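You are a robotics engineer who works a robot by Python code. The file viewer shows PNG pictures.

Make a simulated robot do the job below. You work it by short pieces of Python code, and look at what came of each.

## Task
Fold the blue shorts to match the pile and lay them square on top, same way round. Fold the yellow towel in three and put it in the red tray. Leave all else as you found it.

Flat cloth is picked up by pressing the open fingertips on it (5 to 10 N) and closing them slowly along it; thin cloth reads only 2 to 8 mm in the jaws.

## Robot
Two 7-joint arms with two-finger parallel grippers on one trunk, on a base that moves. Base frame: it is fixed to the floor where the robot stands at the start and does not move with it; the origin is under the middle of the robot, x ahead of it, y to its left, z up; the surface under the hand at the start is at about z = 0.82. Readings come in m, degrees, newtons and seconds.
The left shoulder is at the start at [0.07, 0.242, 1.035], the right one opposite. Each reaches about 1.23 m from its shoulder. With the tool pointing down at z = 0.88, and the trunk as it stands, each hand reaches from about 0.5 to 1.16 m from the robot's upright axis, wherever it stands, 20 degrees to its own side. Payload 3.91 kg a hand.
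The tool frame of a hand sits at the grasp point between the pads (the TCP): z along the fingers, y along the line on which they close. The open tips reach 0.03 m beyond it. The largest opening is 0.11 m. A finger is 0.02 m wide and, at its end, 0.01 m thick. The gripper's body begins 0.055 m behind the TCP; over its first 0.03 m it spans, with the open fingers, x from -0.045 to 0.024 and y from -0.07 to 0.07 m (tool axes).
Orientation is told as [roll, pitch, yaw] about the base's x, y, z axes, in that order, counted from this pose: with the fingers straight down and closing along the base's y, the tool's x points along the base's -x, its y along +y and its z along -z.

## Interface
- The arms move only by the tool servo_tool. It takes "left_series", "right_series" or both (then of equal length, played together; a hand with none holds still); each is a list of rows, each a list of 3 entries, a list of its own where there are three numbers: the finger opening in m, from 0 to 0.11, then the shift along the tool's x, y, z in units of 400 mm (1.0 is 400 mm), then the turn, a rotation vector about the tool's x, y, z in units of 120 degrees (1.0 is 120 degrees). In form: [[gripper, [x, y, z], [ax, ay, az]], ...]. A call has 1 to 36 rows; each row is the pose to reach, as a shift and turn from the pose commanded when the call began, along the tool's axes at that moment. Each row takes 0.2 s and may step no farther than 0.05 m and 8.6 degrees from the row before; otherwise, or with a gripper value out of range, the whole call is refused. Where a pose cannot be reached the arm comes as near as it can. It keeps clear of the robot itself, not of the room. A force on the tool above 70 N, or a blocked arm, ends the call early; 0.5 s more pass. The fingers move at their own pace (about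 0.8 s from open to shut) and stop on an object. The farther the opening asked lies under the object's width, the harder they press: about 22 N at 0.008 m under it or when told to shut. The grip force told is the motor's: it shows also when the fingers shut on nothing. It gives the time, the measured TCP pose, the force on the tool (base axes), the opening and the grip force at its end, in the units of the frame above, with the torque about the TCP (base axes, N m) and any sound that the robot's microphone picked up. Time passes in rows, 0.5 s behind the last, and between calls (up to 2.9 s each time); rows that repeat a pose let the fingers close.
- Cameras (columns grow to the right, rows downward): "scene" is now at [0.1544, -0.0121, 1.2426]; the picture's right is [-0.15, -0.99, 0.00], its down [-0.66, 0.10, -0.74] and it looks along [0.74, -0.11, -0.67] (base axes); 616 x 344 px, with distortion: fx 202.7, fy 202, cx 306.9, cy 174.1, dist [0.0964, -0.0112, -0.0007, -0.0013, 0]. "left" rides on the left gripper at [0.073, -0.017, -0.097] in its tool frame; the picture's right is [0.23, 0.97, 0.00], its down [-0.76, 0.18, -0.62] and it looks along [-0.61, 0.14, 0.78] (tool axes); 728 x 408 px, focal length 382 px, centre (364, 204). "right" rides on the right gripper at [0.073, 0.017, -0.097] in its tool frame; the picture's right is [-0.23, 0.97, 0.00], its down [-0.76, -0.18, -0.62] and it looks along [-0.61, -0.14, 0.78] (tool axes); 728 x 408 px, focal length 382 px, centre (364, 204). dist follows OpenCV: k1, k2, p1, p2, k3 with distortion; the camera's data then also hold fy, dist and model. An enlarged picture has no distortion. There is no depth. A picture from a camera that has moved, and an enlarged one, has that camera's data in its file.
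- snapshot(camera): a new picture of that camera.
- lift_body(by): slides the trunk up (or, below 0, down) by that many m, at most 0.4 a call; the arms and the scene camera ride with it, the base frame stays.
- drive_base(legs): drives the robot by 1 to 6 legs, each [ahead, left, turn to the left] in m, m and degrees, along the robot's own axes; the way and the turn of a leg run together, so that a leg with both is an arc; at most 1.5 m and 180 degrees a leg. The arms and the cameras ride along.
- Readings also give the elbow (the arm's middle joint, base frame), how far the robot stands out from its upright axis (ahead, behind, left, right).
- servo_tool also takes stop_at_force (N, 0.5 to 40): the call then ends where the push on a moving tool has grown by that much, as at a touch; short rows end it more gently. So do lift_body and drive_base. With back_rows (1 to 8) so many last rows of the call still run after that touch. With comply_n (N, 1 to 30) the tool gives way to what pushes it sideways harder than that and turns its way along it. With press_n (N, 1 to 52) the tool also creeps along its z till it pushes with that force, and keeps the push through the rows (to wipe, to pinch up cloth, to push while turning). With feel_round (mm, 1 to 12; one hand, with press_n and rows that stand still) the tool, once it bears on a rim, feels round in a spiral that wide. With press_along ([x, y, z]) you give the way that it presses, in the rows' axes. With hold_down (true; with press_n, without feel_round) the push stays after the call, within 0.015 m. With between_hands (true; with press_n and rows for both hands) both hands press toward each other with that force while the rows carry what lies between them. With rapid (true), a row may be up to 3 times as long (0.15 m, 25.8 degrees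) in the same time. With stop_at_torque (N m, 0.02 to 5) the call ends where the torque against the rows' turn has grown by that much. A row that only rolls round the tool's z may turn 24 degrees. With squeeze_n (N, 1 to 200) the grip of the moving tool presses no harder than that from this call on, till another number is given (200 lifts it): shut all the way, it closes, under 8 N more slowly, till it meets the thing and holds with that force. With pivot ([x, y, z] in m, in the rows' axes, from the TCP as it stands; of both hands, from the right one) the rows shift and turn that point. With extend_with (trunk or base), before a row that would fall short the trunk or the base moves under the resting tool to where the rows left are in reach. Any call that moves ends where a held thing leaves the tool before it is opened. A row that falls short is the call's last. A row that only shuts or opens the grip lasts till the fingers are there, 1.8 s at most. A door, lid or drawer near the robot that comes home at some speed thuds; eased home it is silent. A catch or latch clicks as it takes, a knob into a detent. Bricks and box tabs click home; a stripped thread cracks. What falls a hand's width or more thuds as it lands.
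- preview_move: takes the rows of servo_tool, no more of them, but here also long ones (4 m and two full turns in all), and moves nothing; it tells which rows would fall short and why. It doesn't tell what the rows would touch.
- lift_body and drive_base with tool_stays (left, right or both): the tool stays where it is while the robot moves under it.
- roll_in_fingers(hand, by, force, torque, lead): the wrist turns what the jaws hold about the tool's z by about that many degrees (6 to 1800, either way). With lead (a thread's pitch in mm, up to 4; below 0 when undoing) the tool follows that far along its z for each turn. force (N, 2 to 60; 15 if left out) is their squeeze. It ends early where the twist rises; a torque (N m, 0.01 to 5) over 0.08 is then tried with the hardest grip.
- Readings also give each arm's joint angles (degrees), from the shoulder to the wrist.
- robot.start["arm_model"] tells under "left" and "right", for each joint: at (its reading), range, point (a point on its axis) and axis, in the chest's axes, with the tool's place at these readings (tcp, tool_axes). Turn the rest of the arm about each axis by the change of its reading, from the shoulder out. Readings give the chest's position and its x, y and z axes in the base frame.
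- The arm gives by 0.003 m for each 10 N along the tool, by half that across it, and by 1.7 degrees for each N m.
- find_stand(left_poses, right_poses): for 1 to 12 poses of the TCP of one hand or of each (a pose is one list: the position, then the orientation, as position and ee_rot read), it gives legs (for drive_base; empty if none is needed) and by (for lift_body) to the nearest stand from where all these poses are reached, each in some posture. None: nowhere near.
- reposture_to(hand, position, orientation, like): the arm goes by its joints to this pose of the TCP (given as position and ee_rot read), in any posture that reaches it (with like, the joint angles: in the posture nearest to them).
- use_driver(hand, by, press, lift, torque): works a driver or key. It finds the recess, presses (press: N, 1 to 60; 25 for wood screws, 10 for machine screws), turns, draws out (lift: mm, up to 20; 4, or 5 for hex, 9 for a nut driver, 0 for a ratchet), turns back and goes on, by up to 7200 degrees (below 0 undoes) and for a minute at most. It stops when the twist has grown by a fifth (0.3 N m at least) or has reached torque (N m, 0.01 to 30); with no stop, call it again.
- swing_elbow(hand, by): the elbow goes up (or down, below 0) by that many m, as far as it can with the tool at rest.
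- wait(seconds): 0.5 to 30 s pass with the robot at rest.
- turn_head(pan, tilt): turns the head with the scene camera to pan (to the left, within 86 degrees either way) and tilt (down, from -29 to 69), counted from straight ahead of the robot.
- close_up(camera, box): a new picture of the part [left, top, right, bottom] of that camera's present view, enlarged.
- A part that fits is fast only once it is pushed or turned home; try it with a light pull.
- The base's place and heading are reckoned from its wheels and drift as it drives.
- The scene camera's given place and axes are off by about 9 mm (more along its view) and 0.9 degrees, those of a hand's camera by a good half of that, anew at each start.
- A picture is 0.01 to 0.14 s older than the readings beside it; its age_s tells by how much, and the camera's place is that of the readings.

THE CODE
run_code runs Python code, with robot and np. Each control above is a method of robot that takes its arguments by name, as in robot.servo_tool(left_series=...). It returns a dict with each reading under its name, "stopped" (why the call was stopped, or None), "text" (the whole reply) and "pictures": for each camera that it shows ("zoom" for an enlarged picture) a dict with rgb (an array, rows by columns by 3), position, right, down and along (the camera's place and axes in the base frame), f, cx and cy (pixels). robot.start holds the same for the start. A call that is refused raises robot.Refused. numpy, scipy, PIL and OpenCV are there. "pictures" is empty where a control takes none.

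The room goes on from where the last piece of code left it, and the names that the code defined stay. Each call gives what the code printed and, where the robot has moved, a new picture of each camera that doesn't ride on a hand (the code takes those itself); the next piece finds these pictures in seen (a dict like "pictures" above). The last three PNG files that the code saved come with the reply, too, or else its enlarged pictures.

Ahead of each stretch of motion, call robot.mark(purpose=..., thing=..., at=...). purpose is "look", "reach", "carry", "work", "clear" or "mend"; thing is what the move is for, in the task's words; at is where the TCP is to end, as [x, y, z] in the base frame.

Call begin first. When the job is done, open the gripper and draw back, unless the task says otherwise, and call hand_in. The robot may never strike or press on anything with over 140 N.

Request:
begin()

```text
The code runs in /workdir/runs/start0.
t: 0.0
left_position: [0.6983, 0.4087, 0.9835]
left_ee_rot: [0.0, 0.1, 0.0]
left_contact_force: [0.0, 0.0, 0.0]
left_moment: [0.0, 0.0, 0.0]
left_grip_width: 0.11
left_grip_force: 0.0
left_joint angles: [107.4, 66.7, -95.0, 110.4, 99.9, -97.6, 44.1]
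left_elbow: [0.308, 0.725, 1.106]
right_position: [0.856, -0.2319, 0.9844]
right_ee_rot: [-0.1, 0.0, 0.0]
right_contact_force: [0.0, 0.0, 0.0]
right_moment: [0.0, 0.0, 0.0]
right_grip_width: 0.11
right_grip_force: 0.0
right_joint angles: [100.6, 42.1, -89.7, 89.9, 97.5, -97.0, 48.2]
right_elbow: [0.489, -0.578, 1.114]
trunk travel left (down, up): [-0.48, 0.46]
robot x, y, heading: [-0.0001, 0.0008, 0.2]
stands out: [0.92, 0.27, 0.81, 0.66]
chest position: [0.0098, 0.0014, 1.0344]
chest axes: [[1.0, -0.0001, -0.0095], [0.0001, 1.0, -0.0013], [0.0095, 0.0013, 1.0]]
head pan, tilt: [-8.4, 41.4]
at 0 s; pictures: scene
```

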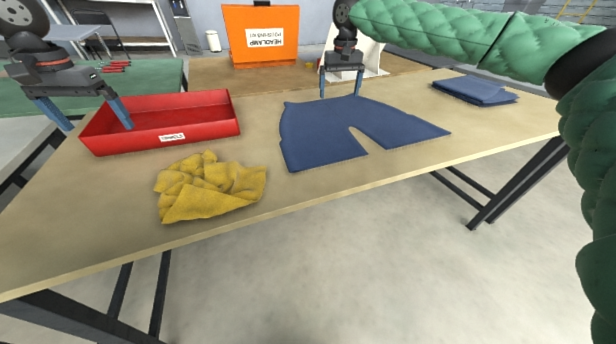

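```python
import os, json
from PIL import Image
print(robot.start.keys())
p=robot.start['pictures']['scene']
print({k:(v if k!='rgb' else v.shape) for k,v in p.items()})
def save(pic,name):
    Image.fromarray(np.asarray(pic['rgb']).astype(np.uint8)).save(name)
rl=robot.snapshot(camera='left'); rr=robot.snapshot(camera='right')
print(rl['text'])
save(rl['pictures']['left'],'l0.png'); save(rr['pictures']['right'],'r0.png')
z=robot.close_up(camera='scene',box=[410,55,540,128])
print(z['text']); print(z['pictures'].keys())
save(z['pictures']['zoom'],'pile0.png')
print({k:(v if k!='rgb' else v.shape) for k,v in z['pictures']['zoom'].items()})
print(robot.start['arm_model'])
print(os.listdir('.'))
```

```text
dict_keys(['stopped', 'text', 't', 'left_position', 'left_ee_rot', 'left_contact_force', 'left_moment', 'left_grip_width', 'left_grip_force', 'left_joint angles', 'left_elbow', 'right_position', 'right_ee_rot', 'right_contact_force', 'right_moment', 'right_grip_width', 'right_grip_force', 'right_joint angles', 'right_elbow', 'trunk travel left (down, up)', 'robot x, y, heading', 'stands out', 'chest position', 'chest axes', 'head pan, tilt', 'pictures', 'arm_model'])
{'position': array([ 0.1544, -0.0121,  1.2426]), 'right': array([-0.1459, -0.9893,  0.0027]), 'down': array([-0.6616,  0.0956, -0.7437]), 'along': array([ 0.7355, -0.1103, -0.6685]), 'f': 202.7, 'cx': 306.9, 'cy': 174.1, 'fy': 202.0, 'dist': array([ 0.0964, -0.0112, -0.0007, -0.0013,  0.    ]), 'model': 'radial', 'age_s': 0.082, 'rgb': (344, 616, 3)}
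taken
4.83 times; it has an f, cx and cy of its own
dict_keys(['zoom'])
{'position': array([ 0.1544, -0.0121,  1.2426]), 'right': array([-0.1459, -0.9893,  0.0027]), 'down': array([-0.6616,  0.0956, -0.7437]), 'along': array([ 0.7355, -0.1103, -0.6685]), 'f': 979.6, 'cx': -445.5, 'cy': 550.0, 'age_s': 0.082, 'rgb': (346, 616, 3)}
{'left': {'at': [107.36, 66.7, -94.95, 110.39, 99.94, -97.62, 44.1], 'range': [[-66.0, 170.0], [-23.0, 147.0], [-147.0, 147.0], [2.0, 144.0], [-164.0, 164.0], [-115.0, 115.0], [-172.0, 172.0]], 'point': [[0.0602, 0.1545, 0.0015], [0.0602, 0.2411, 0.0016], [0.1212, 0.3901, 0.0216], [0.297, 0.7231, 0.0754], [0.4351, 0.6398, 0.1052], [0.6761, 0.4058, 0.1539], [0.677, 0.4059, 0.0989]], 'axis': [[0.0, -1.0, -0.0013], [-0.3074, -0.0013, 0.9516], [-0.3763, -0.9183, -0.1228], [0.2309, 0.0354, -0.9723], [-0.7099, 0.6895, -0.1435], [-0.6952, -0.7187, -0.0137], [-0.0174, -0.0022, 0.9998]], 'slides': [False, False, False, False, False, False, False], 'tcp': [0.6794, 0.4062, -0.0361], 'tool_axes': [[-0.9998, -0.0008, -0.0174], [-0.0009, 1.0, 0.0022], [0.0174, 0.0022, -0.9998]]}, 'right': {'at': [100.61, 42.14, -89.73, 89.91, 97.53, -97.04, 48.21], 'range': [[-66.0, 170.0], [-23.0, 147.0], [-147.0, 147.0], [2.0, 144.0], [-164.0, 164.0], [-115.0, 115.0], [-172.0, 172.0]], 'point': [[0.0602, -0.1572, 0.0011], [0.0602, -0.2439, 0.001], [0.1782, -0.3527, 0.0241], [0.478, -0.5793, 0.0831], [0.6102, -0.486, 0.1101], [0.8337, -0.2347, 0.1561], [0.8347, -0.2346, 0.1011]], 'axis': [[0.0, -1.0, -0.0013], [0.1934, 0.0013, -0.9811], [0.7275, -0.6711, 0.1426], [-0.1965, -0.0047, 0.9805], [0.6585, 0.7403, 0.1355], [0.746, -0.6659, 0.0127], [0.0182, 0.0013, -0.9998]], 'slides': [False, False, False, False, False, False, False], 'tcp': [0.8371, -0.2344, -0.0339], 'tool_axes':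 [[-0.9998, -0.0007, -0.0182], [-0.0007, 1.0, 0.0012], [0.0182, 0.0013, -0.9998]]}}
['now.json', '.link', 'pile0.png', '.new', '.mark', '.shown', 'l0.png', 'printed.txt', 'pics', 'r0.png']
at 0 s; pictures: l0.png, r0.png, pile0.png
```

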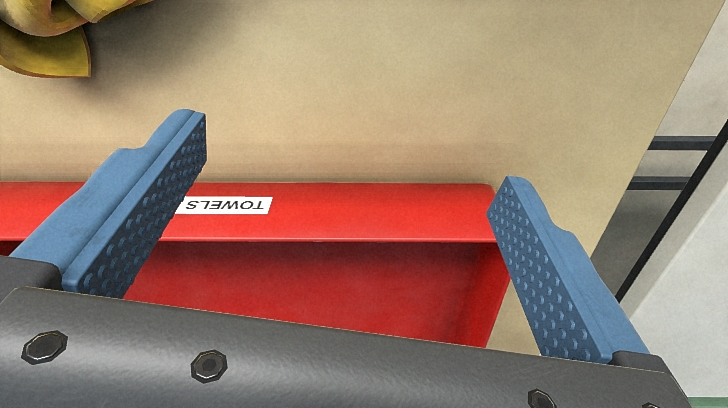

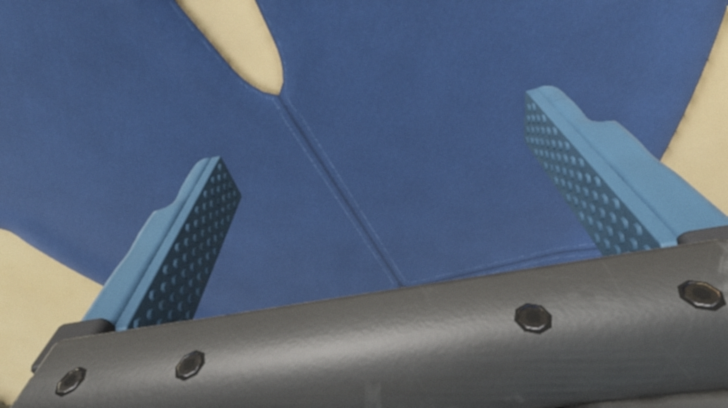

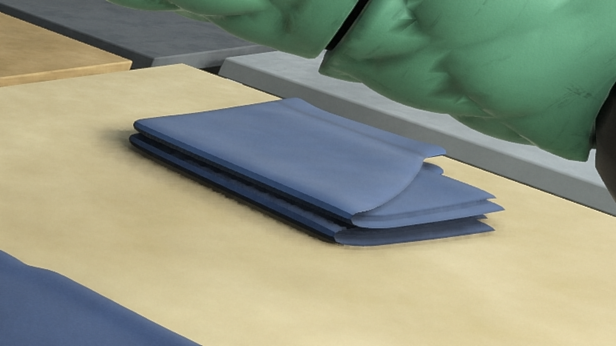

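```python
import cv2
def zoom(box,name,cam='scene'):
    z=robot.close_up(camera=cam,box=box)['pictures']['zoom']; save(z,name); return z
zs=zoom([262,70,462,182],'shorts0.png')
zt=zoom([135,140,295,230],'towel0.png')
ztr=zoom([65,70,255,176],'tray0.png')
```

```text
at 0 s; pictures: shorts0.png, towel0.png, tray0.png
```

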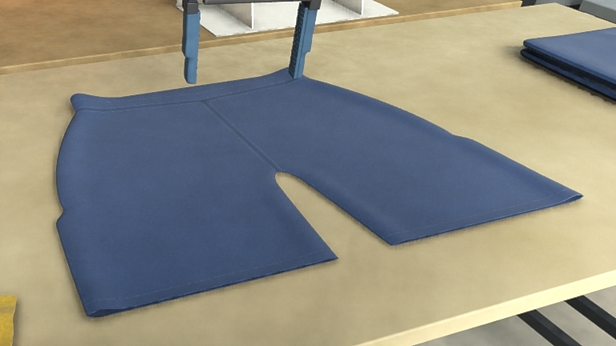

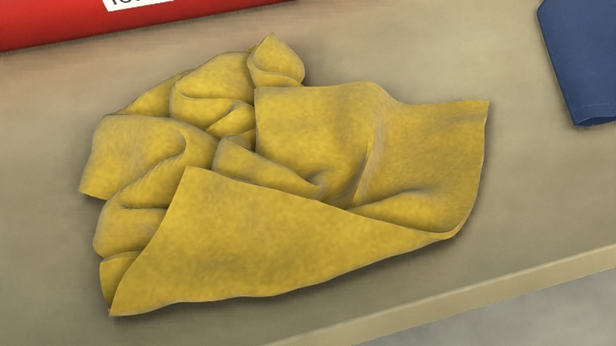

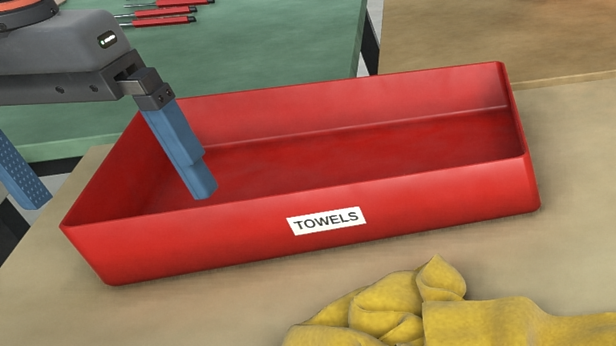

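```python
from scipy.spatial.transform import Rotation as Rot
ZT=0.82
def proj(pic,P):
    P=np.asarray(P,float); d=P-pic['position']
    x=d@pic['right']; y=d@pic['down']; z=d@pic['along']
    x=x/z; y=y/z
    if 'dist' in pic and pic['dist'] is not None:
        k1,k2,p1,p2,k3=pic['dist']; r2=x*x+y*y
        rad=1+k1*r2+k2*r2**2+k3*r2**3
        x,y=x*rad+2*p1*x*y+p2*(r2+2*x*x), y*rad+p1*(r2+2*y*y)+2*p2*x*y
    return np.stack([pic['f']*x+pic['cx'], pic.get('fy',pic['f'])*y+pic['cy']],-1), z
def ray(pic,u,v):
    x=(u-pic['cx'])/pic['f']; y=(v-pic['cy'])/pic.get('fy',pic['f'])
    if 'dist' in pic and pic['dist'] is not None:
        q=cv2.undistortPointsIter(np.array([[[x,y]]],float),np.eye(3),np.array(pic['dist'],float),None,None,(3,50,1e-9))[0,0]; x,y=q
    d=pic['along']+x*pic['right']+y*pic['down']; return d/np.linalg.norm(d)
def hit(pic,u,v,z=None):
    z=ZT if z is None else z
    d=ray(pic,u,v); return pic['position']+d*(z-pic['position'][2])/d[2]
def ortho(pic,xr,yr,res=0.001,z=None,grid=0.05,name=None):
    z=ZT if z is None else z
    xs=np.arange(xr[1],xr[0],-res); ys=np.arange(yr[1],yr[0],-res)
    X,Y=np.meshgrid(xs,ys,indexing='ij')
    uv,dz=proj(pic,np.stack([X,Y,np.full_like(X,z)],-1))
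    uv[dz<=0.01]=-100
    im=cv2.remap(np.ascontiguousarray(pic['rgb']).astype(np.uint8),uv[...,0].astype(np.float32),uv[...,1].astype(np.float32),cv2.INTER_CUBIC)
    if grid: im=drawgrid(im,xr,yr,res,grid)
    if name: Image.fromarray(im).save(name)
    return im
def drawgrid(im,xr,yr,res,grid):
    ov=im.copy()
    for x in np.arange(np.ceil(xr[0]/grid)*grid,xr[1],grid):
        r=int(round((xr[1]-x)/res)); cv2.line(ov,(0,r),(im.shape[1],r),(255,255,255),1)
    for y in np.arange(np.ceil(yr[0]/grid)*grid,yr[1],grid):
        c=int(round((yr[1]-y)/res)); cv2.line(ov,(c,0),(c,im.shape[0]),(255,255,255),1)
    im=cv2.addWeighted(im,0.75,ov,0.25,0)
    for x in np.arange(np.ceil(xr[0]/grid)*grid,xr[1],grid):
        r=int(round((xr[1]-x)/res)); cv2.putText(im,'%.2f'%x,(1,r-2),0,0.35,(0,255,0),1)
    for y in np.arange(np.ceil(yr[0]/grid)*grid,yr[1],grid):
        c=int(round((yr[1]-y)/res)); cv2.putText(im,'%.2f'%y,(c-14,10),0,0.35,(0,255,0),1)
    return im
S0=robot.start['pictures']['scene']
ortho(S0,(0.25,1.25),(-1.3,0.8),res=0.0016,grid=0.1,name='top0.png')
ortho(zs,(0.4,1.1),(-0.65,0.1),res=0.001,name='top_s.png')
ortho(z['pictures']['zoom'],(0.5,1.1),(-1.15,-0.55),res=0.001,name='top_p.png')
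```

```text
at 0 s; pictures: top0.png, top_s.png, top_p.png
```

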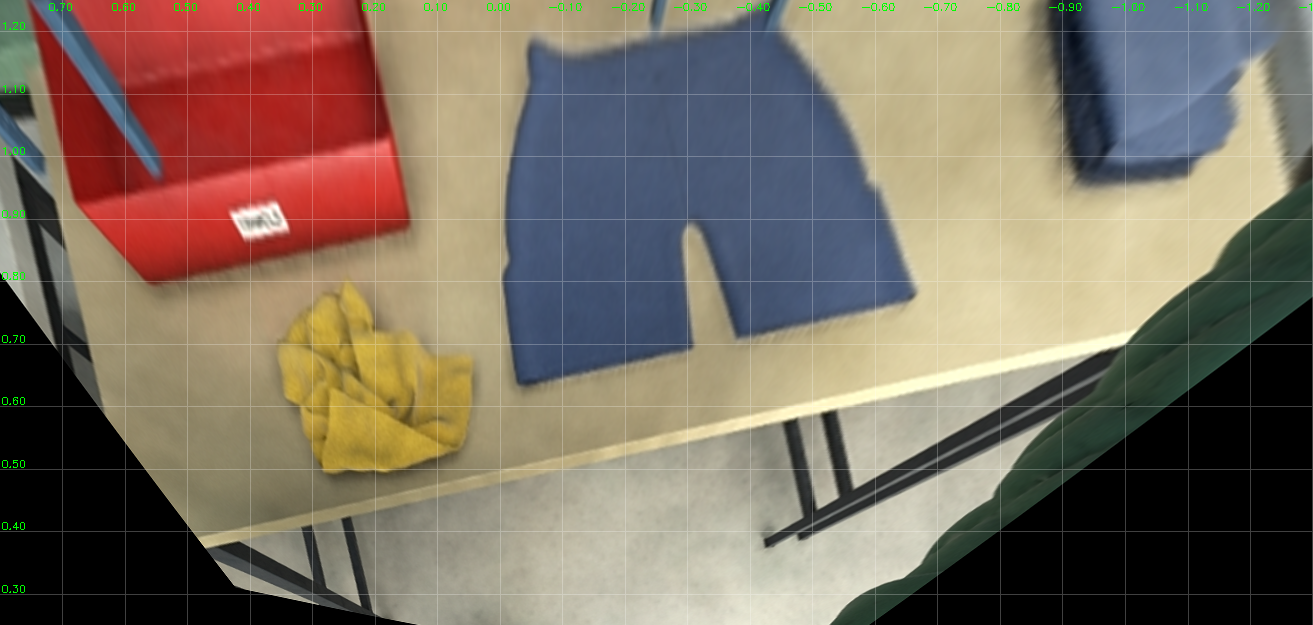

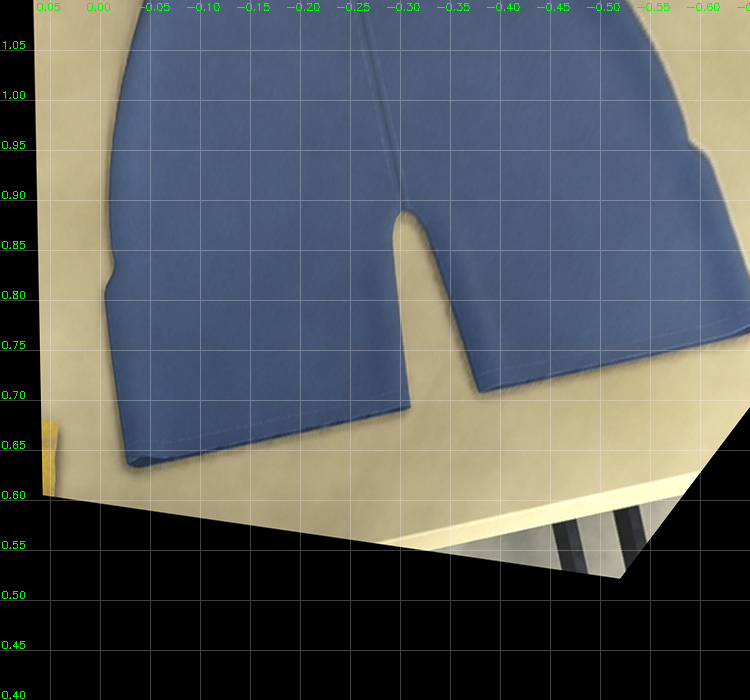

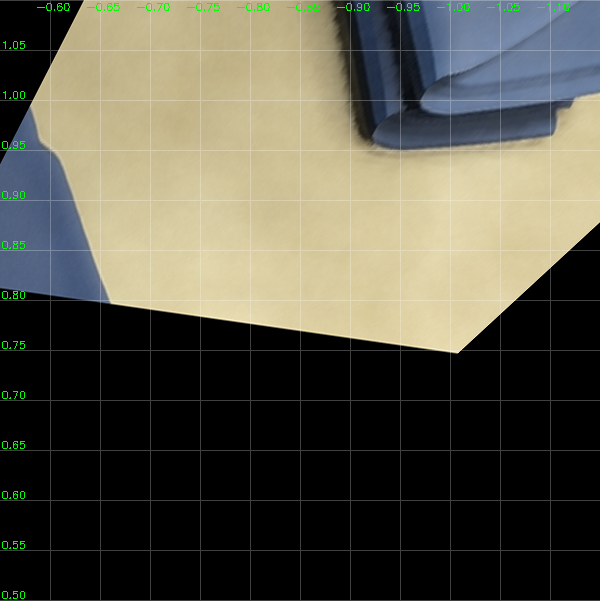

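```python
def tri(*obs):
    A=np.zeros((3,3)); b=np.zeros(3)
    for pic,u,v in obs:
        d=ray(pic,u,v); M=np.eye(3)-np.outer(d,d); A+=M; b+=M@pic['position']
    P=np.linalg.solve(A,b)
    err=[np.linalg.norm(np.cross(P-pic['position'],ray(pic,u,v))) for pic,u,v in obs]
    return P.round(4),np.round(err,4)
R0=rr['pictures']['right']; L0=rl['pictures']['left']
print('crotch',tri((R0,278,95),(zs,279,172)))
print('seam/waistband',tri((R0,402,286),(zs,203,100)))
print('label L bottom',tri((L0,273,197),(ztr,294,236)))
print('label L top',tri((L0,269,214),(ztr,287,219)))
print('tray corner',tri((L0,488,184),(ztr,110,285)))
print('towel tip',tri((L0,90,77),(zt,272,34)))
print(R0['position'],L0['position'])
```

```text
crotch (array([ 0.8711, -0.2971,  0.8297]), array([0.0003, 0.0003]))
seam/waistband (array([ 1.0802, -0.244 ,  0.8399]), array([0.0033, 0.0033]))
label L bottom (array([0.8013, 0.3675, 0.8612]), array([0.0031, 0.0031]))
label L top (array([0.8032, 0.3676, 0.8791]), array([0.0022, 0.0022]))
tray corner (array([0.7669, 0.5271, 0.8418]), array([0.0053, 0.0053]))
towel tip (array([0.761 , 0.2324, 0.8385]), array([0.0094, 0.0094]))
[ 0.7822 -0.2156  1.0819] [0.626  0.3917 1.0811]
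at 0 s; pictures: none, as the robot has not moved
```

```python
print('right leg foot',hit(S0,470,228,0.0),'stretcher',hit(S0,430,172,0.1))
robot.mark(purpose='look',thing='the pile and the blue shorts',at=[0.856,-0.232,1.234])
r=robot.lift_body(by=0.25)
print(r['text'])
```

```text
right leg foot [ 0.81811238 -1.23489645  0.        ] stretcher [ 1.29076595 -1.21537784  0.1       ]
t: 3.5
left_position: [0.6991, 0.4087, 1.2326]
left_ee_rot: [-0.1, 0.2, 0.0]
left_contact_force: [-0.2, -0.1, -0.1]
left_moment: [0.02, -0.03, 0.01]
left_grip_width: 0.11
left_grip_force: 0.1
left_joint angles: [107.2, 66.8, -94.8, 110.6, 100.0, -97.7, 44.2]
left_elbow: [0.307, 0.725, 1.355]
right_position: [0.8563, -0.2315, 1.2336]
right_ee_rot: [-0.2, 0.1, 0.0]
right_contact_force: [0.0, 0.2, 0.0]
right_moment: [-0.03, 0.0, 0.0]
right_grip_width: 0.11
right_grip_force: 0.0
right_joint angles: [100.6, 42.3, -89.8, 90.3, 97.5, -97.1, 48.4]
right_elbow: [0.488, -0.579, 1.364]
trunk travel left (down, up): [-0.73, 0.21]
robot x, y, heading: [-0.0001, 0.0008, 0.2]
stands out: [0.92, 0.27, 0.81, 0.66]
chest position: [0.0126, 0.0017, 1.2847]
chest axes: [[1.0, -0.0001, -0.0098], [0.0001, 1.0, -0.0013], [0.0098, 0.0013, 1.0]]
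head pan, tilt: [-8.4, 41.4]
at 4 s; pictures: scene
```

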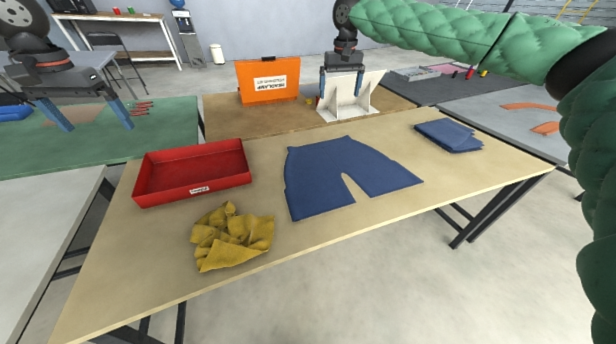

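```python
zp0=z['pictures']['zoom']
S1=seen['scene']
zp1=zoom([400,106,500,162],'pile1.png')
zs1=zoom([268,128,438,226],'shorts1.png')
zt1=zoom([165,195,305,275],'towel1.png')
```

```text
at 4 s; pictures: pile1.png, shorts1.png, towel1.png
```

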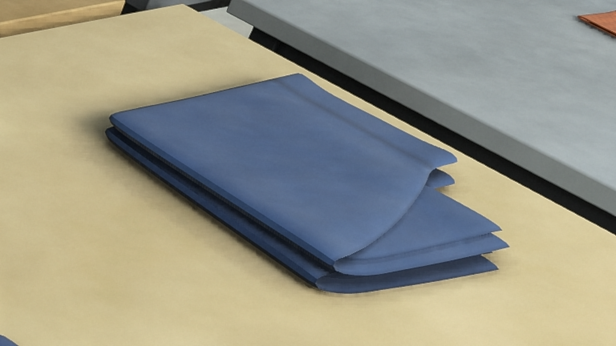

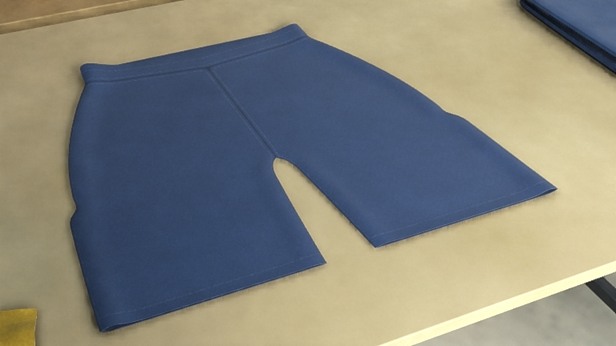

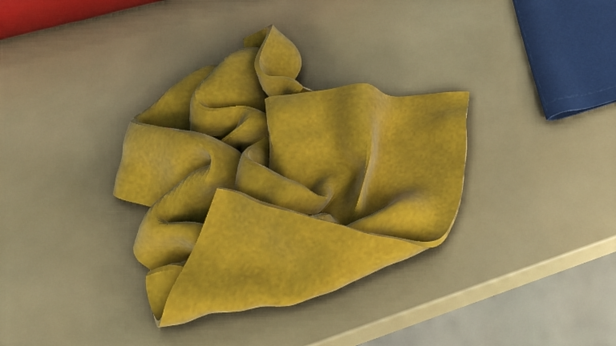

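```python
for n,a,b in [('hemL',(86,313),(100,329)),('hemLin',(338,258),(326,263)),('hemRin',(390,243),(376,246)),('hemR',(583,196),(557,188)),('crotch',(279,172),(277,158)),('waistL',(72,96),(81,66)),('seam',(203,100),(209,67)),('notchR',(453,135),(446,112)),('notchL',(63,210),(77,206))]:
    print(n,tri((zs,*a),(zs1,*b)), hit(zs1,*b,0.828).round(3))
print('waistR',hit(zs1,296,24,0.83).round(3))
for n,a,b in [('top far-left',(134,124),(110,118)),('top far-right',(297,98),(299,73)),('top waist near',(446,152),(457,160)),('top near-left',(352,219),(334,265)),('hem1',(495,197),(501,229)),('hem2',(505,209),(509,246)),('hem3',(495,231),(498,268)),('low near-left',(335,238),(316,285))]:
    print(n,tri((zp0,*a),(zp1,*b)))
for n,a,b in [('cornerA',(489,100),(469,92)),('cornerB',(186,166),(217,188)),('C',(256,88),(265,98)),('D',(110,316),(159,327)),('E',(79,190),(113,196)),('tip',(272,34),(272,25))]:
    print(n,tri((zt,*a),(zt1,*b)))
print('table corners',hit(S1,556,168),hit(S1,434,107),hit(S1,128,161), hit(zs1,383,345),hit(zs1,615,252))
im=Image.fromarray(zp1['rgb']).crop((280,120,540,310)).resize((1300,950),Image.BICUBIC); im.save('pile1b.png')
```

```text
hemL (array([ 0.6197, -0.0259,  0.8378]), array([0.0002, 0.0002])) [ 0.627 -0.026  0.828]
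hemLin (array([ 0.6779, -0.3011,  0.8319]), array([0.0009, 0.0009])) [ 0.681 -0.302  0.828]
hemRin (array([ 0.6947, -0.3687,  0.8329]), array([0.0001, 0.0001])) [ 0.699 -0.371  0.828]
hemR (array([ 0.7566, -0.6449,  0.8328]), array([0.0012, 0.0012])) [ 0.762 -0.649  0.828]
crotch (array([ 0.8714, -0.296 ,  0.8297]), array([0.0009, 0.0009])) [ 0.874 -0.296  0.828]
waistL (array([ 1.1083, -0.0433,  0.8475]), array([0.0013, 0.0013])) [ 1.137 -0.043  0.828]
seam (array([ 1.095 , -0.2449,  0.8351]), array([0.0004, 0.0004])) [ 1.105 -0.248  0.828]
notchR (array([ 0.9332, -0.5712,  0.8326]), array([0.0006, 0.0006])) [ 0.938 -0.576  0.828]
notchL (array([ 0.8163, -0.0141,  0.8314]), array([0., 0.])) [ 0.82  -0.014  0.828]
waistR [ 1.21  -0.425  0.83 ]
top far-left (array([ 1.2137, -0.8444,  0.8544]), array([0.0009, 0.0009]))
top far-right (array([ 1.2799, -1.1031,  0.852 ]), array([0.0023, 0.0023]))
top waist near (array([ 1.0947, -1.1428,  0.8503]), array([0.001, 0.001]))
top near-left (array([ 0.9495, -0.9074,  0.8503]), array([0.0012, 0.0012]))
hem1 (array([ 0.9843, -1.1003,  0.8468]), array([0.0007, 0.0007]))
hem2 (array([ 0.9614, -1.091 ,  0.8445]), array([0.001, 0.001]))
hem3 (array([ 0.9557, -1.088 ,  0.8245]), array([0.0014, 0.0014]))
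low near-left (array([ 0.9433, -0.8935,  0.8348]), array([0.0011, 0.0011]))
cornerA (array([0.6566, 0.0403, 0.8367]), array([0.0009, 0.0009]))
cornerB (array([0.5591, 0.2295, 0.8832]), array([0.0001, 0.0001]))
C (array([0.6438, 0.2059, 0.8781]), array([0.001, 0.001]))
D (array([0.4793, 0.269 , 0.8377]), array([0.0001, 0.0001]))
E (array([0.5933, 0.328 , 0.8392]), array([0.001, 0.001]))
tip (array([0.7405, 0.2177, 0.8613]), array([0.0002, 0.0002]))
table corners [ 0.77165971 -1.28207682  0.82      ] [ 1.49991011 -1.16481185  0.82      ] [1.12048766 0.74499541 0.82      ] [ 0.56711903 -0.32956654  0.82      ] [ 0.65352267 -0.66348196  0.82      ]
at 4 s; pictures: pile1b.png
```

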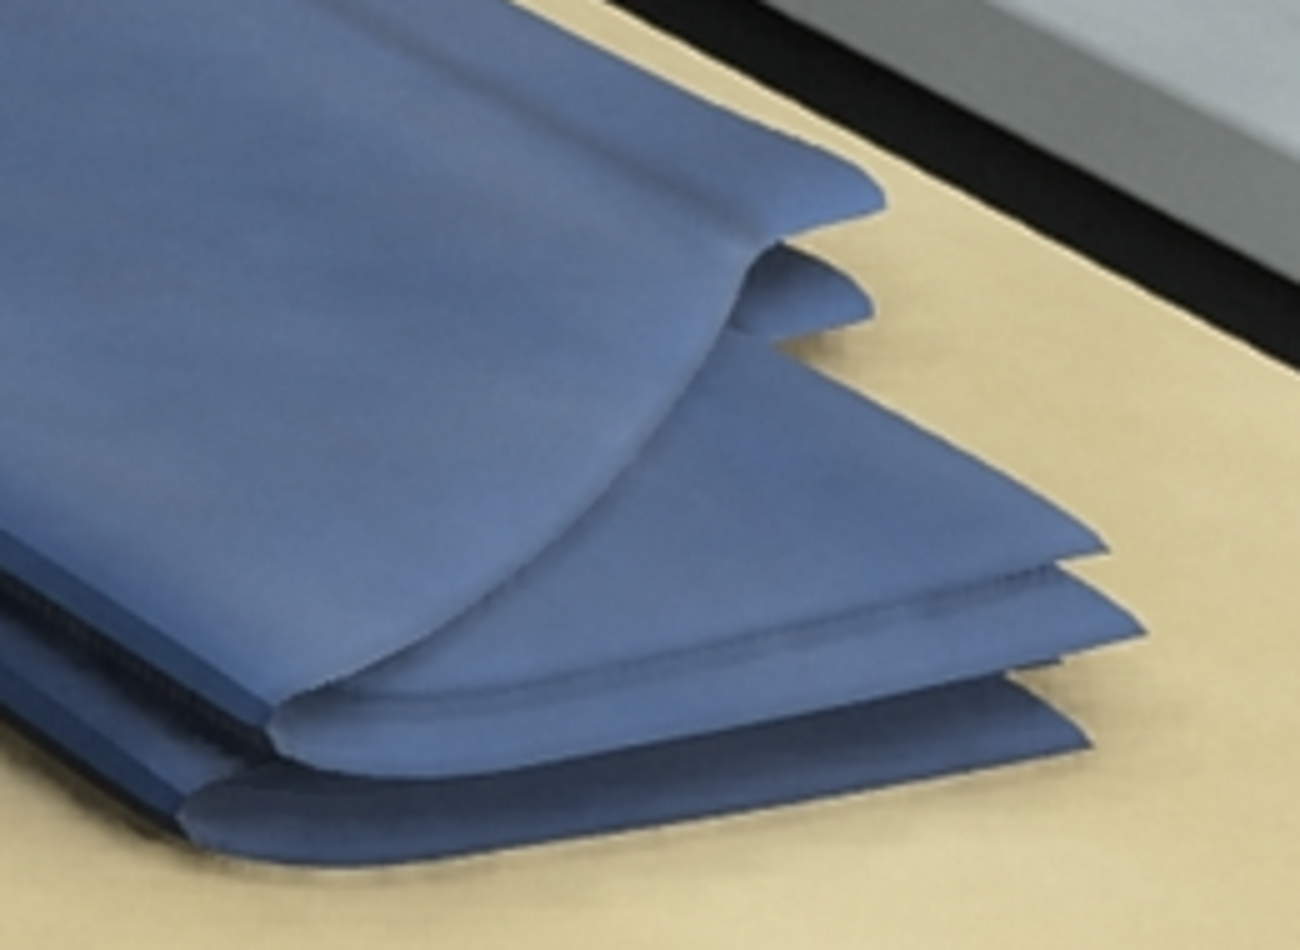

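```python
from scipy.optimize import least_squares
AM=robot.start['arm_model']
RD=np.diag([-1.,1,-1])
def Rrpy(e): return Rot.from_euler('xyz',e,degrees=True).as_matrix()@RD
def rpy(R): return Rot.from_matrix(R@RD).as_euler('xyz',degrees=True)
def Rz(d): return Rot.from_euler('z',d,degrees=True).as_matrix()
def Rax(ax,d): ax=np.asarray(ax,float); return Rot.from_rotvec(ax/np.linalg.norm(ax)*np.radians(d)).as_matrix()
def fk(h,q):
    m=AM[h]; R=np.eye(3); t=np.zeros(3); pts=[]
    for i in range(7):
        p=np.array(m['point'][i]); pts.append(R@p+t)
        Ri=Rax(m['axis'][i],q[i]-m['at'][i]); t=R@(p-Ri@p)+t; R=R@Ri
    return R@np.array(m['tcp'])+t, R@np.array(m['tool_axes']).T, np.array(pts)
def ik(h,p,R,q0,w=2e-4):
    rg=np.array(AM[h]['range'])
    def f(q):
        pp,RR,_=fk(h,q)
        return np.r_[pp-p,0.3*Rot.from_matrix(RR@R.T).as_rotvec(),w*(q-q0)/10]
    s=least_squares(f,np.clip(q0,rg[:,0]+2.1,rg[:,1]-2.1),bounds=(rg[:,0]+2,rg[:,1]-2),max_nfev=40)
    return s.x,np.linalg.norm(s.fun[:6])
def segd(a,b,c,d):
    s=np.linspace(0,1,15)[:,None]; A=a+(b-a)*s; C=c+(d-c)*s
    return np.linalg.norm(A[:,None]-C[None],axis=-1).min()
def armdist(ql,qr):
    def ch(h,q):
        p,R,pts=fk(h,q); return [pts[1],pts[3],pts[5],p]
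    A=ch('left',ql);B=ch('right',qr)
    return min(segd(A[i],A[i+1],B[j],B[j+1]) for i in range(3) for j in range(3))
TH=12.45; O=np.array([0.690,-0.336,0]); EA=Rz(TH)[:,0]; EB=Rz(TH)[:,1]; EZ=np.array([0,0,1.])
def W(a,b,z): return O+a*EA+b*EB+z*EZ
def AB(P): P=np.asarray(P); return np.stack([(P-O)@EA,(P-O)@EB,P[...,2]],-1)
def TR(yaw=0,lean_b=0,lean_a=0):
    # yaw: from the table's a axis; lean_b>0: hand leans to +b (fingers point to -b); lean_a>0: hand leans to +a
    return Rax(EA,-lean_b)@Rax(EB,lean_a)@Rz(TH+yaw)@RD
def study(stand,seq,zc=1.2847,verbose=True):
    a,b,hd=stand; P=W(a,b,zc); Rb=Rz(TH+hd); P=P+Rb@np.array([0.012,0,0])
    ql=np.array(AM['left']['at']); qr=np.array(AM['right']['at']); out=[]
    for (pl,Rl),(pr,Rr) in seq:
        ql,el=ik('left',Rb.T@(pl-P),Rb.T@Rl,ql); qr,er=ik('right',Rb.T@(pr-P),Rb.T@Rr,qr)
        out.append((el,er,armdist(ql,qr),ql[3],qr[3]))
        if verbose: print(np.round(out[-1],3),ql.round(),qr.round())
    return np.array(out)
seq=[]
for t in np.linspace(0,1,7):
    an=np.pi*t
    seq.append(((W(0.03,0.29*np.cos(an),0.855+0.24*np.sin(an)),TR(0,4-44*t)),(W(0.45,0.17*np.cos(an),0.855+0.14*np.sin(an)),TR(0,4-44*t))))
for st in [(-0.49,-0.15,15),(-0.49,-0.2,20),(-0.49,-0.1,10),(-0.49,-0.1,20),(-0.49,-0.2,10),(-0.49,-0.15,0)]:
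    o=study(st,seq,verbose=False); print(st,o[:,:2].max(0).round(4),'dist',o[:,2].round(2),'elbow',o[:,3:].min(0).round())
study((-0.49,-0.15,15),seq);
def orthoT(pic,ar,br,res=0.001,z=0.828,grid=0.05,name=None):
    A,B=np.meshgrid(np.arange(ar[1],ar[0],-res),np.arange(br[1],br[0],-res),indexing='ij')
    P=O+A[...,None]*EA+B[...,None]*EB+z*EZ
    uv,dz=proj(pic,P); uv[dz<=0.01]=-100
    im=cv2.remap(np.ascontiguousarray(pic['rgb']).astype(np.uint8),uv[...,0].astype(np.float32),uv[...,1].astype(np.float32),cv2.INTER_CUBIC)
    if grid: im=drawgrid(im,ar,br,res,grid)
    if name: Image.fromarray(im).save(name)
    return im
orthoT(zs1,(-0.15,0.55),(-0.4,0.4),z=0.832,name='a.png'); orthoT(zp1,(0.0,0.55),(-1.0,-0.5),res=0.0007,z=0.85,name='b.png');
```

```text
(-0.49, -0.15, 15) [0. 0.] dist [0.4  0.41 0.39 0.36 0.27 0.2  0.21] elbow [91. 39.]
(-0.49, -0.2, 20) [0. 0.] dist [0.41 0.41 0.4  0.37 0.29 0.22 0.24] elbow [94. 36.]
(-0.49, -0.1, 10) [0. 0.] dist [0.4  0.4  0.38 0.34 0.25 0.18 0.18] elbow [88. 41.]
(-0.49, -0.1, 20) [0.0254 0.    ] dist [0.42 0.41 0.4  0.35 0.24 0.18 0.23] elbow [87. 55.]
(-0.49, -0.2, 10) [0.     0.0112] dist [0.36 0.38 0.38 0.35 0.3  0.22 0.2 ] elbow [99. 10.]
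(-0.49, -0.15, 0) [0.     0.0314] dist [0.37 0.35 0.36 0.32 0.27 0.19 0.14] elbow [99. 24.]
[  0.      0.      0.403 117.826  38.617] [  80.   60. -107.  118.   76.  -67.   45.] [ 78.  -0. -99.  39.  87. -79.  56.]
[  0.      0.      0.405 125.326  52.32 ] [  89.   58. -105.  125.   79.  -81.   54.] [ 81.   8. -95.  52.  89. -77.  59.]
[  0.      0.      0.39  129.262  65.143] [  96.   46. -102.  129.   85.  -91.   69.] [ 82.  19. -92.  65.  91. -74.  61.]
[  0.      0.      0.357 126.3    74.93 ] [  99.   26. -100.  126.   91.  -98.   84.] [ 81.  30. -88.  75.  93. -70.  58.]
[  0.      0.      0.27  116.591  80.329] [  97.    6. -102.  117.   94. -102.   95.] [ 77.  39. -85.  80.  96. -65.  52.]
[  0.      0.      0.202 103.612  80.903] [  91.   -9. -108.  104.   92. -104.   98.] [ 71.  45. -82.  81. 101. -58.  43.]
[ 0.     0.     0.212 91.406 77.228] [  84.  -18. -117.   91.   88. -104.   97.] [ 63.  46. -78.  77. 107. -53.  32.]
at 4 s; pictures: a.png, b.png
```

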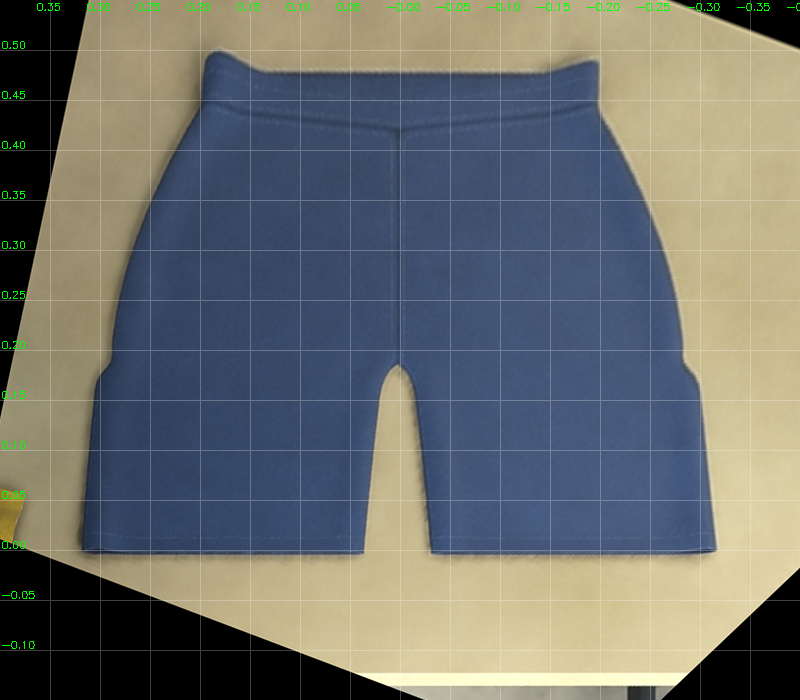

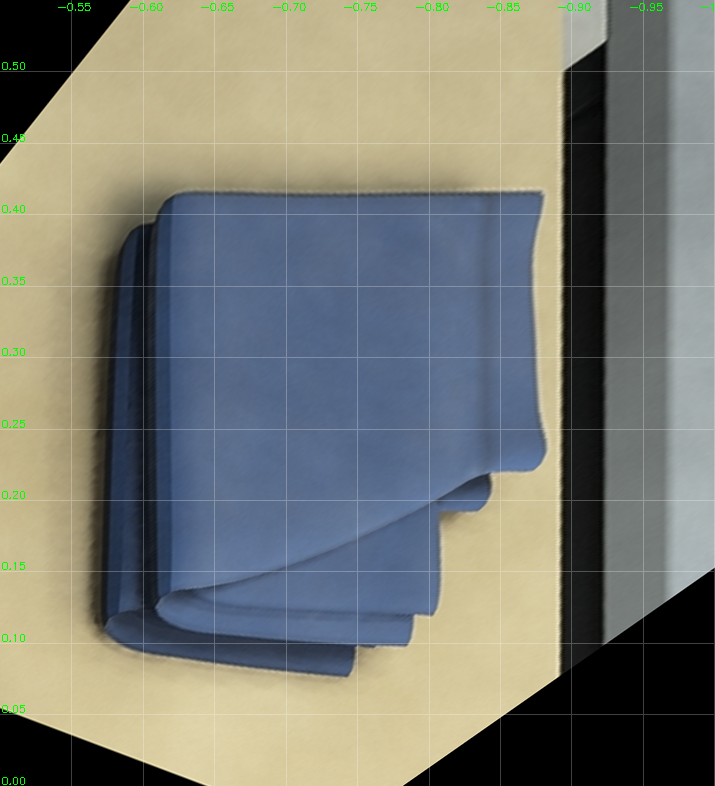

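```python
ST={'r':r}
def upd(r):
    ST['r']=r; return r
def leg_to(a,b,hd):
    x,y,h=ST['r']['robot x, y, heading']
    d=(W(a,b,0)-np.array([x,y,0])); th=TH+hd-h
    k=np.sinc(np.radians(th)/2/np.pi)
    l=Rz(-(h+th/2))@d/k
    return [float(l[0]),float(l[1]),float(th)]
def show(r=None):
    r=r or ST['r']
    print('t',r['t'],'stopped',r['stopped'],'base',AB(np.array([*r['robot x, y, heading'][:2],0]))[:2].round(3),round(r['robot x, y, heading'][2]-TH,1),'chest z',r['chest position'][2])
    for h in ('left','right'):
        print(h,'abz',AB(np.array(r[h+'_position'])).round(4),'rpy',r[h+'_ee_rot'],'F',r[h+'_contact_force'],'M',r[h+'_moment'],'w',r[h+'_grip_width'],'gf',r[h+'_grip_force'],'q',np.round(r[h+'_joint angles']),'elb',AB(np.array(r[h+'_elbow'])).round(2))
lg=leg_to(-0.49,-0.19,18); print(lg)
robot.mark(purpose='reach',thing='blue shorts',at=[float(x) for x in W(0.03,0.29,0.86)])
r=upd(robot.drive_base(legs=[lg])); print(r['text']); show()
```

```text
[0.07854331140584843, -0.6802705950831982, 30.25]
t: 7.6
left_position: [0.6267, 0.1077, 1.2331]
left_ee_rot: [-0.1, 0.1, 31.2]
left_contact_force: [-0.3, 0.6, 0.0]
left_moment: [-0.06, -0.03, 0.0]
left_grip_width: 0.11
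left_grip_force: 0.1
left_joint angles: [107.2, 66.9, -94.8, 110.7, 100.0, -97.7, 44.2]
left_elbow: [0.128, 0.175, 1.355]
right_position: [1.0931, -0.3592, 1.235]
right_ee_rot: [-0.2, 0.1, 31.2]
right_contact_force: [0.1, -0.4, 0.3]
right_moment: [0.05, 0.01, 0.0]
right_grip_width: 0.11
right_grip_force: 0.1
right_joint angles: [100.6, 42.3, -89.7, 90.3, 97.5, -97.1, 48.4]
right_elbow: [0.958, -0.848, 1.364]
trunk travel left (down, up): [-0.73, 0.21]
robot x, y, heading: [0.2398, -0.6021, 31.2]
stands out: [0.92, 0.27, 0.81, 0.66]
chest position: [0.2502, -0.5958, 1.2847]
chest axes: [[0.8561, 0.5168, -0.0094], [-0.5168, 0.8561, -0.0021], [0.0069, 0.0067, 1.0]]
head pan, tilt: [-8.4, 41.4]
t 7.6 stopped None base [-0.497 -0.163] 18.8 chest z 1.2847
left abz [0.0338 0.4469 1.2331] rpy [-0.1, 0.1, 31.2] F [-0.3, 0.6, 0.0] M [-0.06, -0.03, 0.0] w 0.11 gf 0.1 q [107.  67. -95. 111. 100. -98.  44.] elb [-0.44  0.62  1.36]
right abz [ 0.3886 -0.1096  1.235 ] rpy [-0.2, 0.1, 31.2] F [0.1, -0.4, 0.3] M [0.05, 0.01, 0.0] w 0.11 gf 0.1 q [101.  42. -90.  90.  98. -97.  48.] elb [ 0.15 -0.56  1.36]
at 8 s; pictures: scene
```

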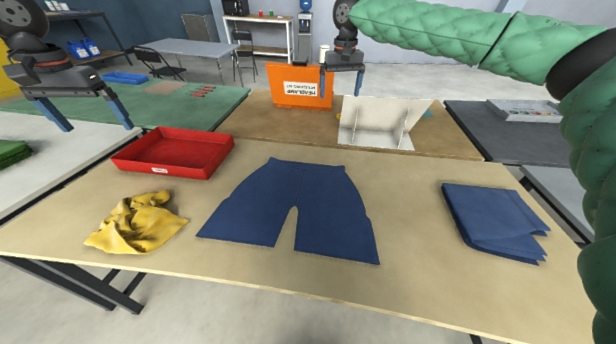

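```python
S2=seen['scene']
zs2=zoom([180,148,400,272],'shorts2.png')
zp2=zoom([415,172,585,272],'pile2.png')
a=orthoT(zs2,(-0.15,0.55),(-0.4,0.4),z=0.832); b=orthoT(zp2,(-0.15,0.55),(-1.0,-0.5),z=0.85)
Image.fromarray(np.hstack([a,b])).save('a.png')
```

```text
at 8 s; pictures: shorts2.png, pile2.png, a.png
```

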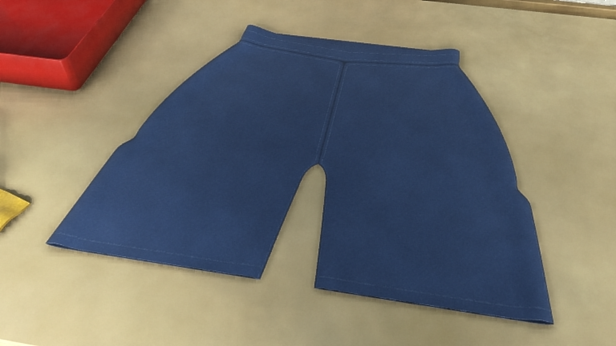

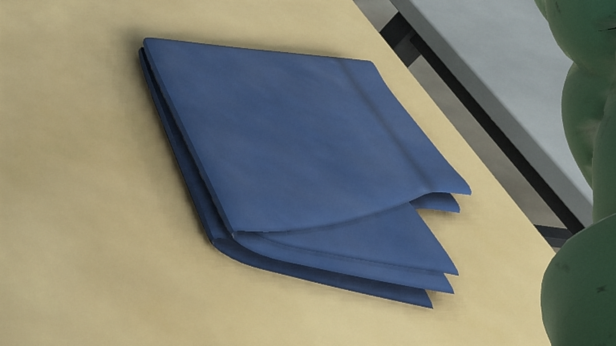

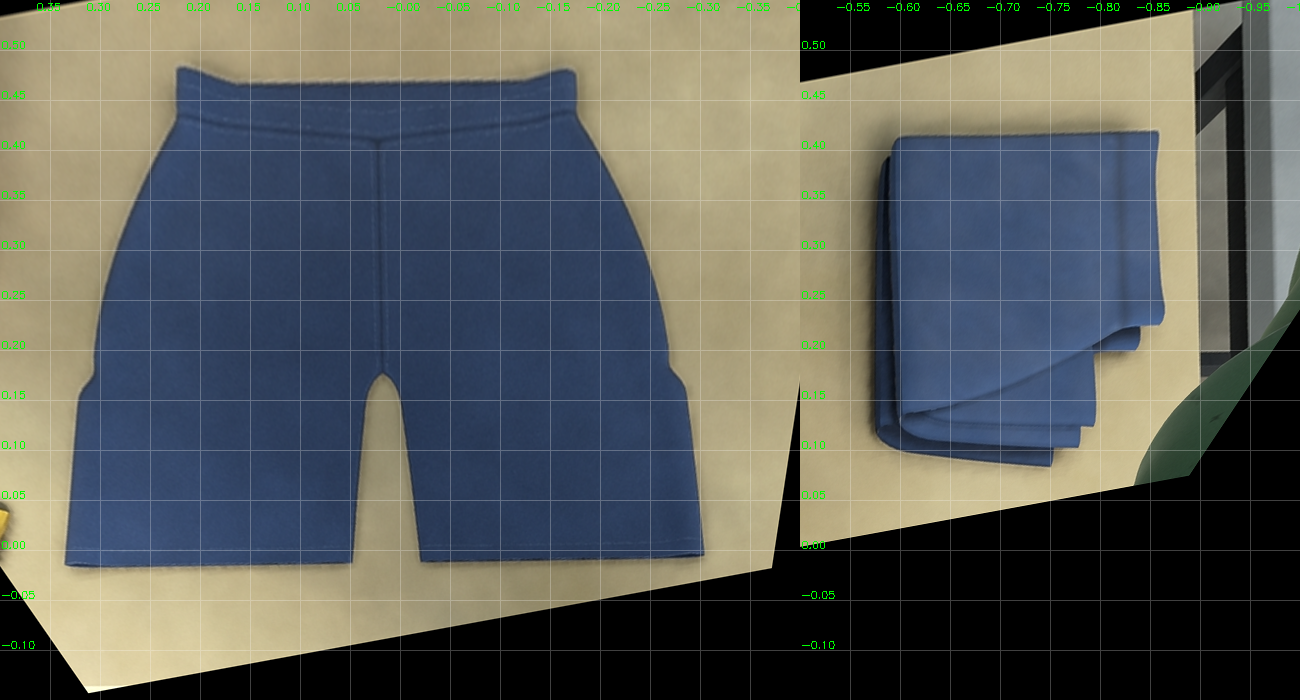

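```python
O=W(-0.011,0.015,0); TH=13.45; EA=Rz(TH)[:,0]; EB=Rz(TH)[:,1]
from scipy.spatial.transform import Slerp
from scipy.interpolate import PchipInterpolator
def cur(h):
    r=ST['r']; return np.array(r[h+'_position'],float),Rrpy(r[h+'_ee_rot'])
GW={'left':0.11,'right':0.11}
def torows(h,poses,base=None):
    p0,R0=base or cur(h)
    return [[float(np.clip(g,0,0.11)),[float(x) for x in R0.T@(p-p0)/0.4],[float(x) for x in np.degrees(Rot.from_matrix(R0.T@R).as_rotvec())/120]] for p,R,g in poses]
def curve(h,wps,ts=None):
    p0,R0=cur(h); P=[p0]+[w[0] for w in wps]; Rs=[R0]+[w[1] for w in wps]; G=[GW[h]]+[w[2] for w in wps]
    ts=np.linspace(0,1,len(P)) if ts is None else np.array(ts,float)
    fp=PchipInterpolator(ts,np.array(P)); sl=Slerp(ts,Rot.from_matrix(np.array(Rs)))
    return lambda t:(fp(t),sl(min(max(t,0),1)).as_matrix(),float(np.interp(t,ts,G)))
def sample(fs,step=0.045,ang=8.0,nmin=2,ease=True):
    T=np.linspace(0,1,201); cost=np.zeros(200)
    for f in fs.values():
        Q=[f(t) for t in T]
        c=[max(np.linalg.norm(Q[i+1][0]-Q[i][0])/step,np.degrees(Rot.from_matrix(Q[i][1].T@Q[i+1][1]).magnitude())/ang) for i in range(200)]
        cost=np.maximum(cost,c)
    S=np.r_[0,np.cumsum(cost+1e-9)]; L=S[-1]
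    n=max(nmin,int(np.ceil(L+(1.3 if ease else 0))))
    w=np.ones(n)
    if ease and n>=4: w[0]=0.55; w[-1]=0.4; w[-2]=0.75
    s=np.cumsum(w)/w.sum()*L; tt=np.interp(s,S,T); tt[-1]=1
    return {h:[f(t) for t in tt] for h,f in fs.items()}
def play(poses,preview=False,**kw):
    a={h+'_series':torows(h,ps) for h,ps in poses.items()}
    if preview:
        r=robot.preview_move(**a); print(r['text']); return r
    r=upd(robot.servo_tool(**a,**kw))
    for h,ps in poses.items(): GW[h]=ps[-1][2]
    show(); 
    extra=[l for l in r['text'].split('\n') if not any(l.startswith(k) for k in ('t:','left_','right_','trunk travel','robot x','stands out','chest','head pan'))]
    if extra: print('\n'.join(extra))
    return r
def plan(left=None,right=None,ts=None,**kw):
    fs={}
    if left: fs['left']=curve('left',left,ts)
    if right: fs['right']=curve('right',right,ts)
    return sample(fs,**kw)
def mark(purpose,thing,at): robot.mark(purpose=purpose,thing=thing,at=[round(float(x),3) for x in at])
def snap(cam,name=None):
    p=robot.snapshot(camera=cam)['pictures'][cam]
    if name: save(p,name)
    return p
pl=plan(left=[(W(0.028,0.300,0.92),TR(0,4),0.046)],right=[(W(0.452,0.183,0.92),TR(0,4),0.046)])
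print(len(pl['left'])); play(pl,preview=True);
```

```text
12
every row is in reach
at 8 s; pictures: scene
```

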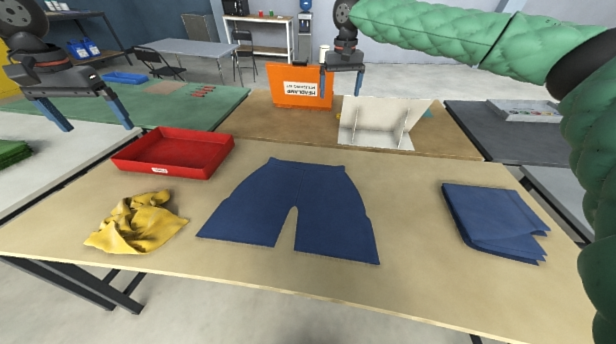

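```python
mark('reach','blue shorts',W(0.028,0.300,0.92))
play(pl)
L=snap('left','l.png'); Rr=snap('right','r.png')
a=orthoT(L,(-0.1,0.15),(0.17,0.42),res=0.0005,z=0.828,grid=0.02); b=orthoT(Rr,(0.3,0.55),(0.05,0.3),res=0.0005,z=0.832,grid=0.02)
Image.fromarray(np.hstack([a,b])).save('a.png')
```

```text
t 11.4 stopped None base [-0.489 -0.169] 17.8 chest z 1.2838
left abz [0.0284 0.2974 0.9218] rpy [-3.9, -0.1, 13.4] F [-0.1, 0.2, -0.3] M [-0.03, -0.01, 0.0] w 0.0451 gf 0.0 q [  86.   61. -105.  120.   81.  -72.   42.] elb [-0.36  0.6   1.26]
right abz [0.4529 0.1824 0.9192] rpy [-3.9, 0.0, 13.4] F [0.2, 0.3, 0.5] M [-0.03, 0.03, 0.0] w 0.0451 gf 0.1 q [ 82.   4. -96.  46.  87. -83.  60.] elb [ 0.16 -0.22  1.21]
left joints allow a turn about the tool's z of: [210.0, -130.0]
right joints allow a turn about the tool's z of: [110.0, -230.0]
Traceback (most recent call last):
  File "code12", line 6, in <module>
    Image.fromarray(np.hstack([a,b])).save('a.png')
                    ~~~~~~~~~^^^^^^^
ValueError: all the input array dimensions except for the concatenation axis must match exactly, but along dimension 0, the array at index 0 has size 500 and the array at index 1 has size 501
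at 11 s; pictures: scene, l.png, r.png
```

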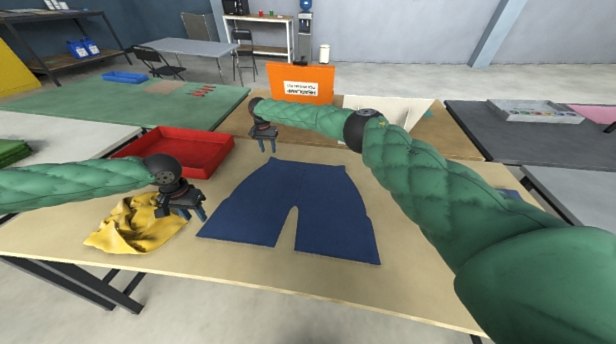

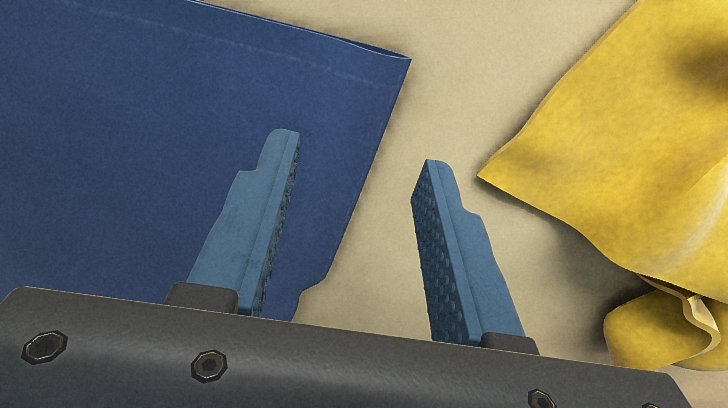

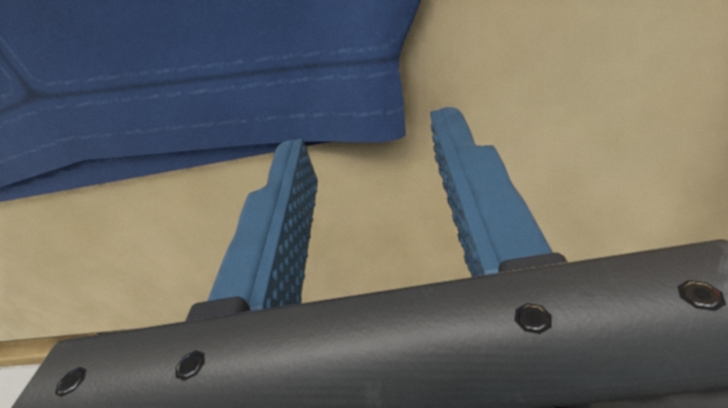

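```python
def hs(ims,name):
    H=max(i.shape[0] for i in ims); Image.fromarray(np.hstack([np.pad(i,((0,H-i.shape[0]),(0,6),(0,0))) for i in ims])).save(name)
hs([a,b],'a.png')
print('hem corner',AB(hit(L,411,59,0.828)).round(4),AB(tri((L,411,59),(zs2,47,243))[0]))
print('waist corner',AB(hit(Rr,405,137,0.84)).round(4),AB(tri((Rr,405,137),(zs2,248,25))[0]))
print('seam',AB(tri((Rr,32,95),(zs2,345,62))[0]))
# check camera calibration against the finger tips
for h,pic in (('left',L),('right',Rr)):
    p,R=cur(h); w=ST['r'][h+'_grip_width']
    print(h,[proj(pic,p+R@np.array([x,y,0.03]))[0].round(0).tolist() for y in (-w/2,w/2) for x in (0.01,-0.01)])
```

```text
hem corner [0.0102 0.3099 0.828 ] [0.00134843 0.30970474 0.8431    ]
waist corner [0.4773 0.1922 0.84  ] [0.47409293 0.19181253 0.8478    ]
seam [ 0.41896842 -0.00084979  0.8317    ]
left [[310.0, 113.0], [303.0, 159.0], [430.0, 138.0], [413.0, 181.0]]
right [[302.0, 141.0], [318.0, 183.0], [421.0, 115.0], [428.0, 161.0]]
at 11 s; pictures: a.png
```

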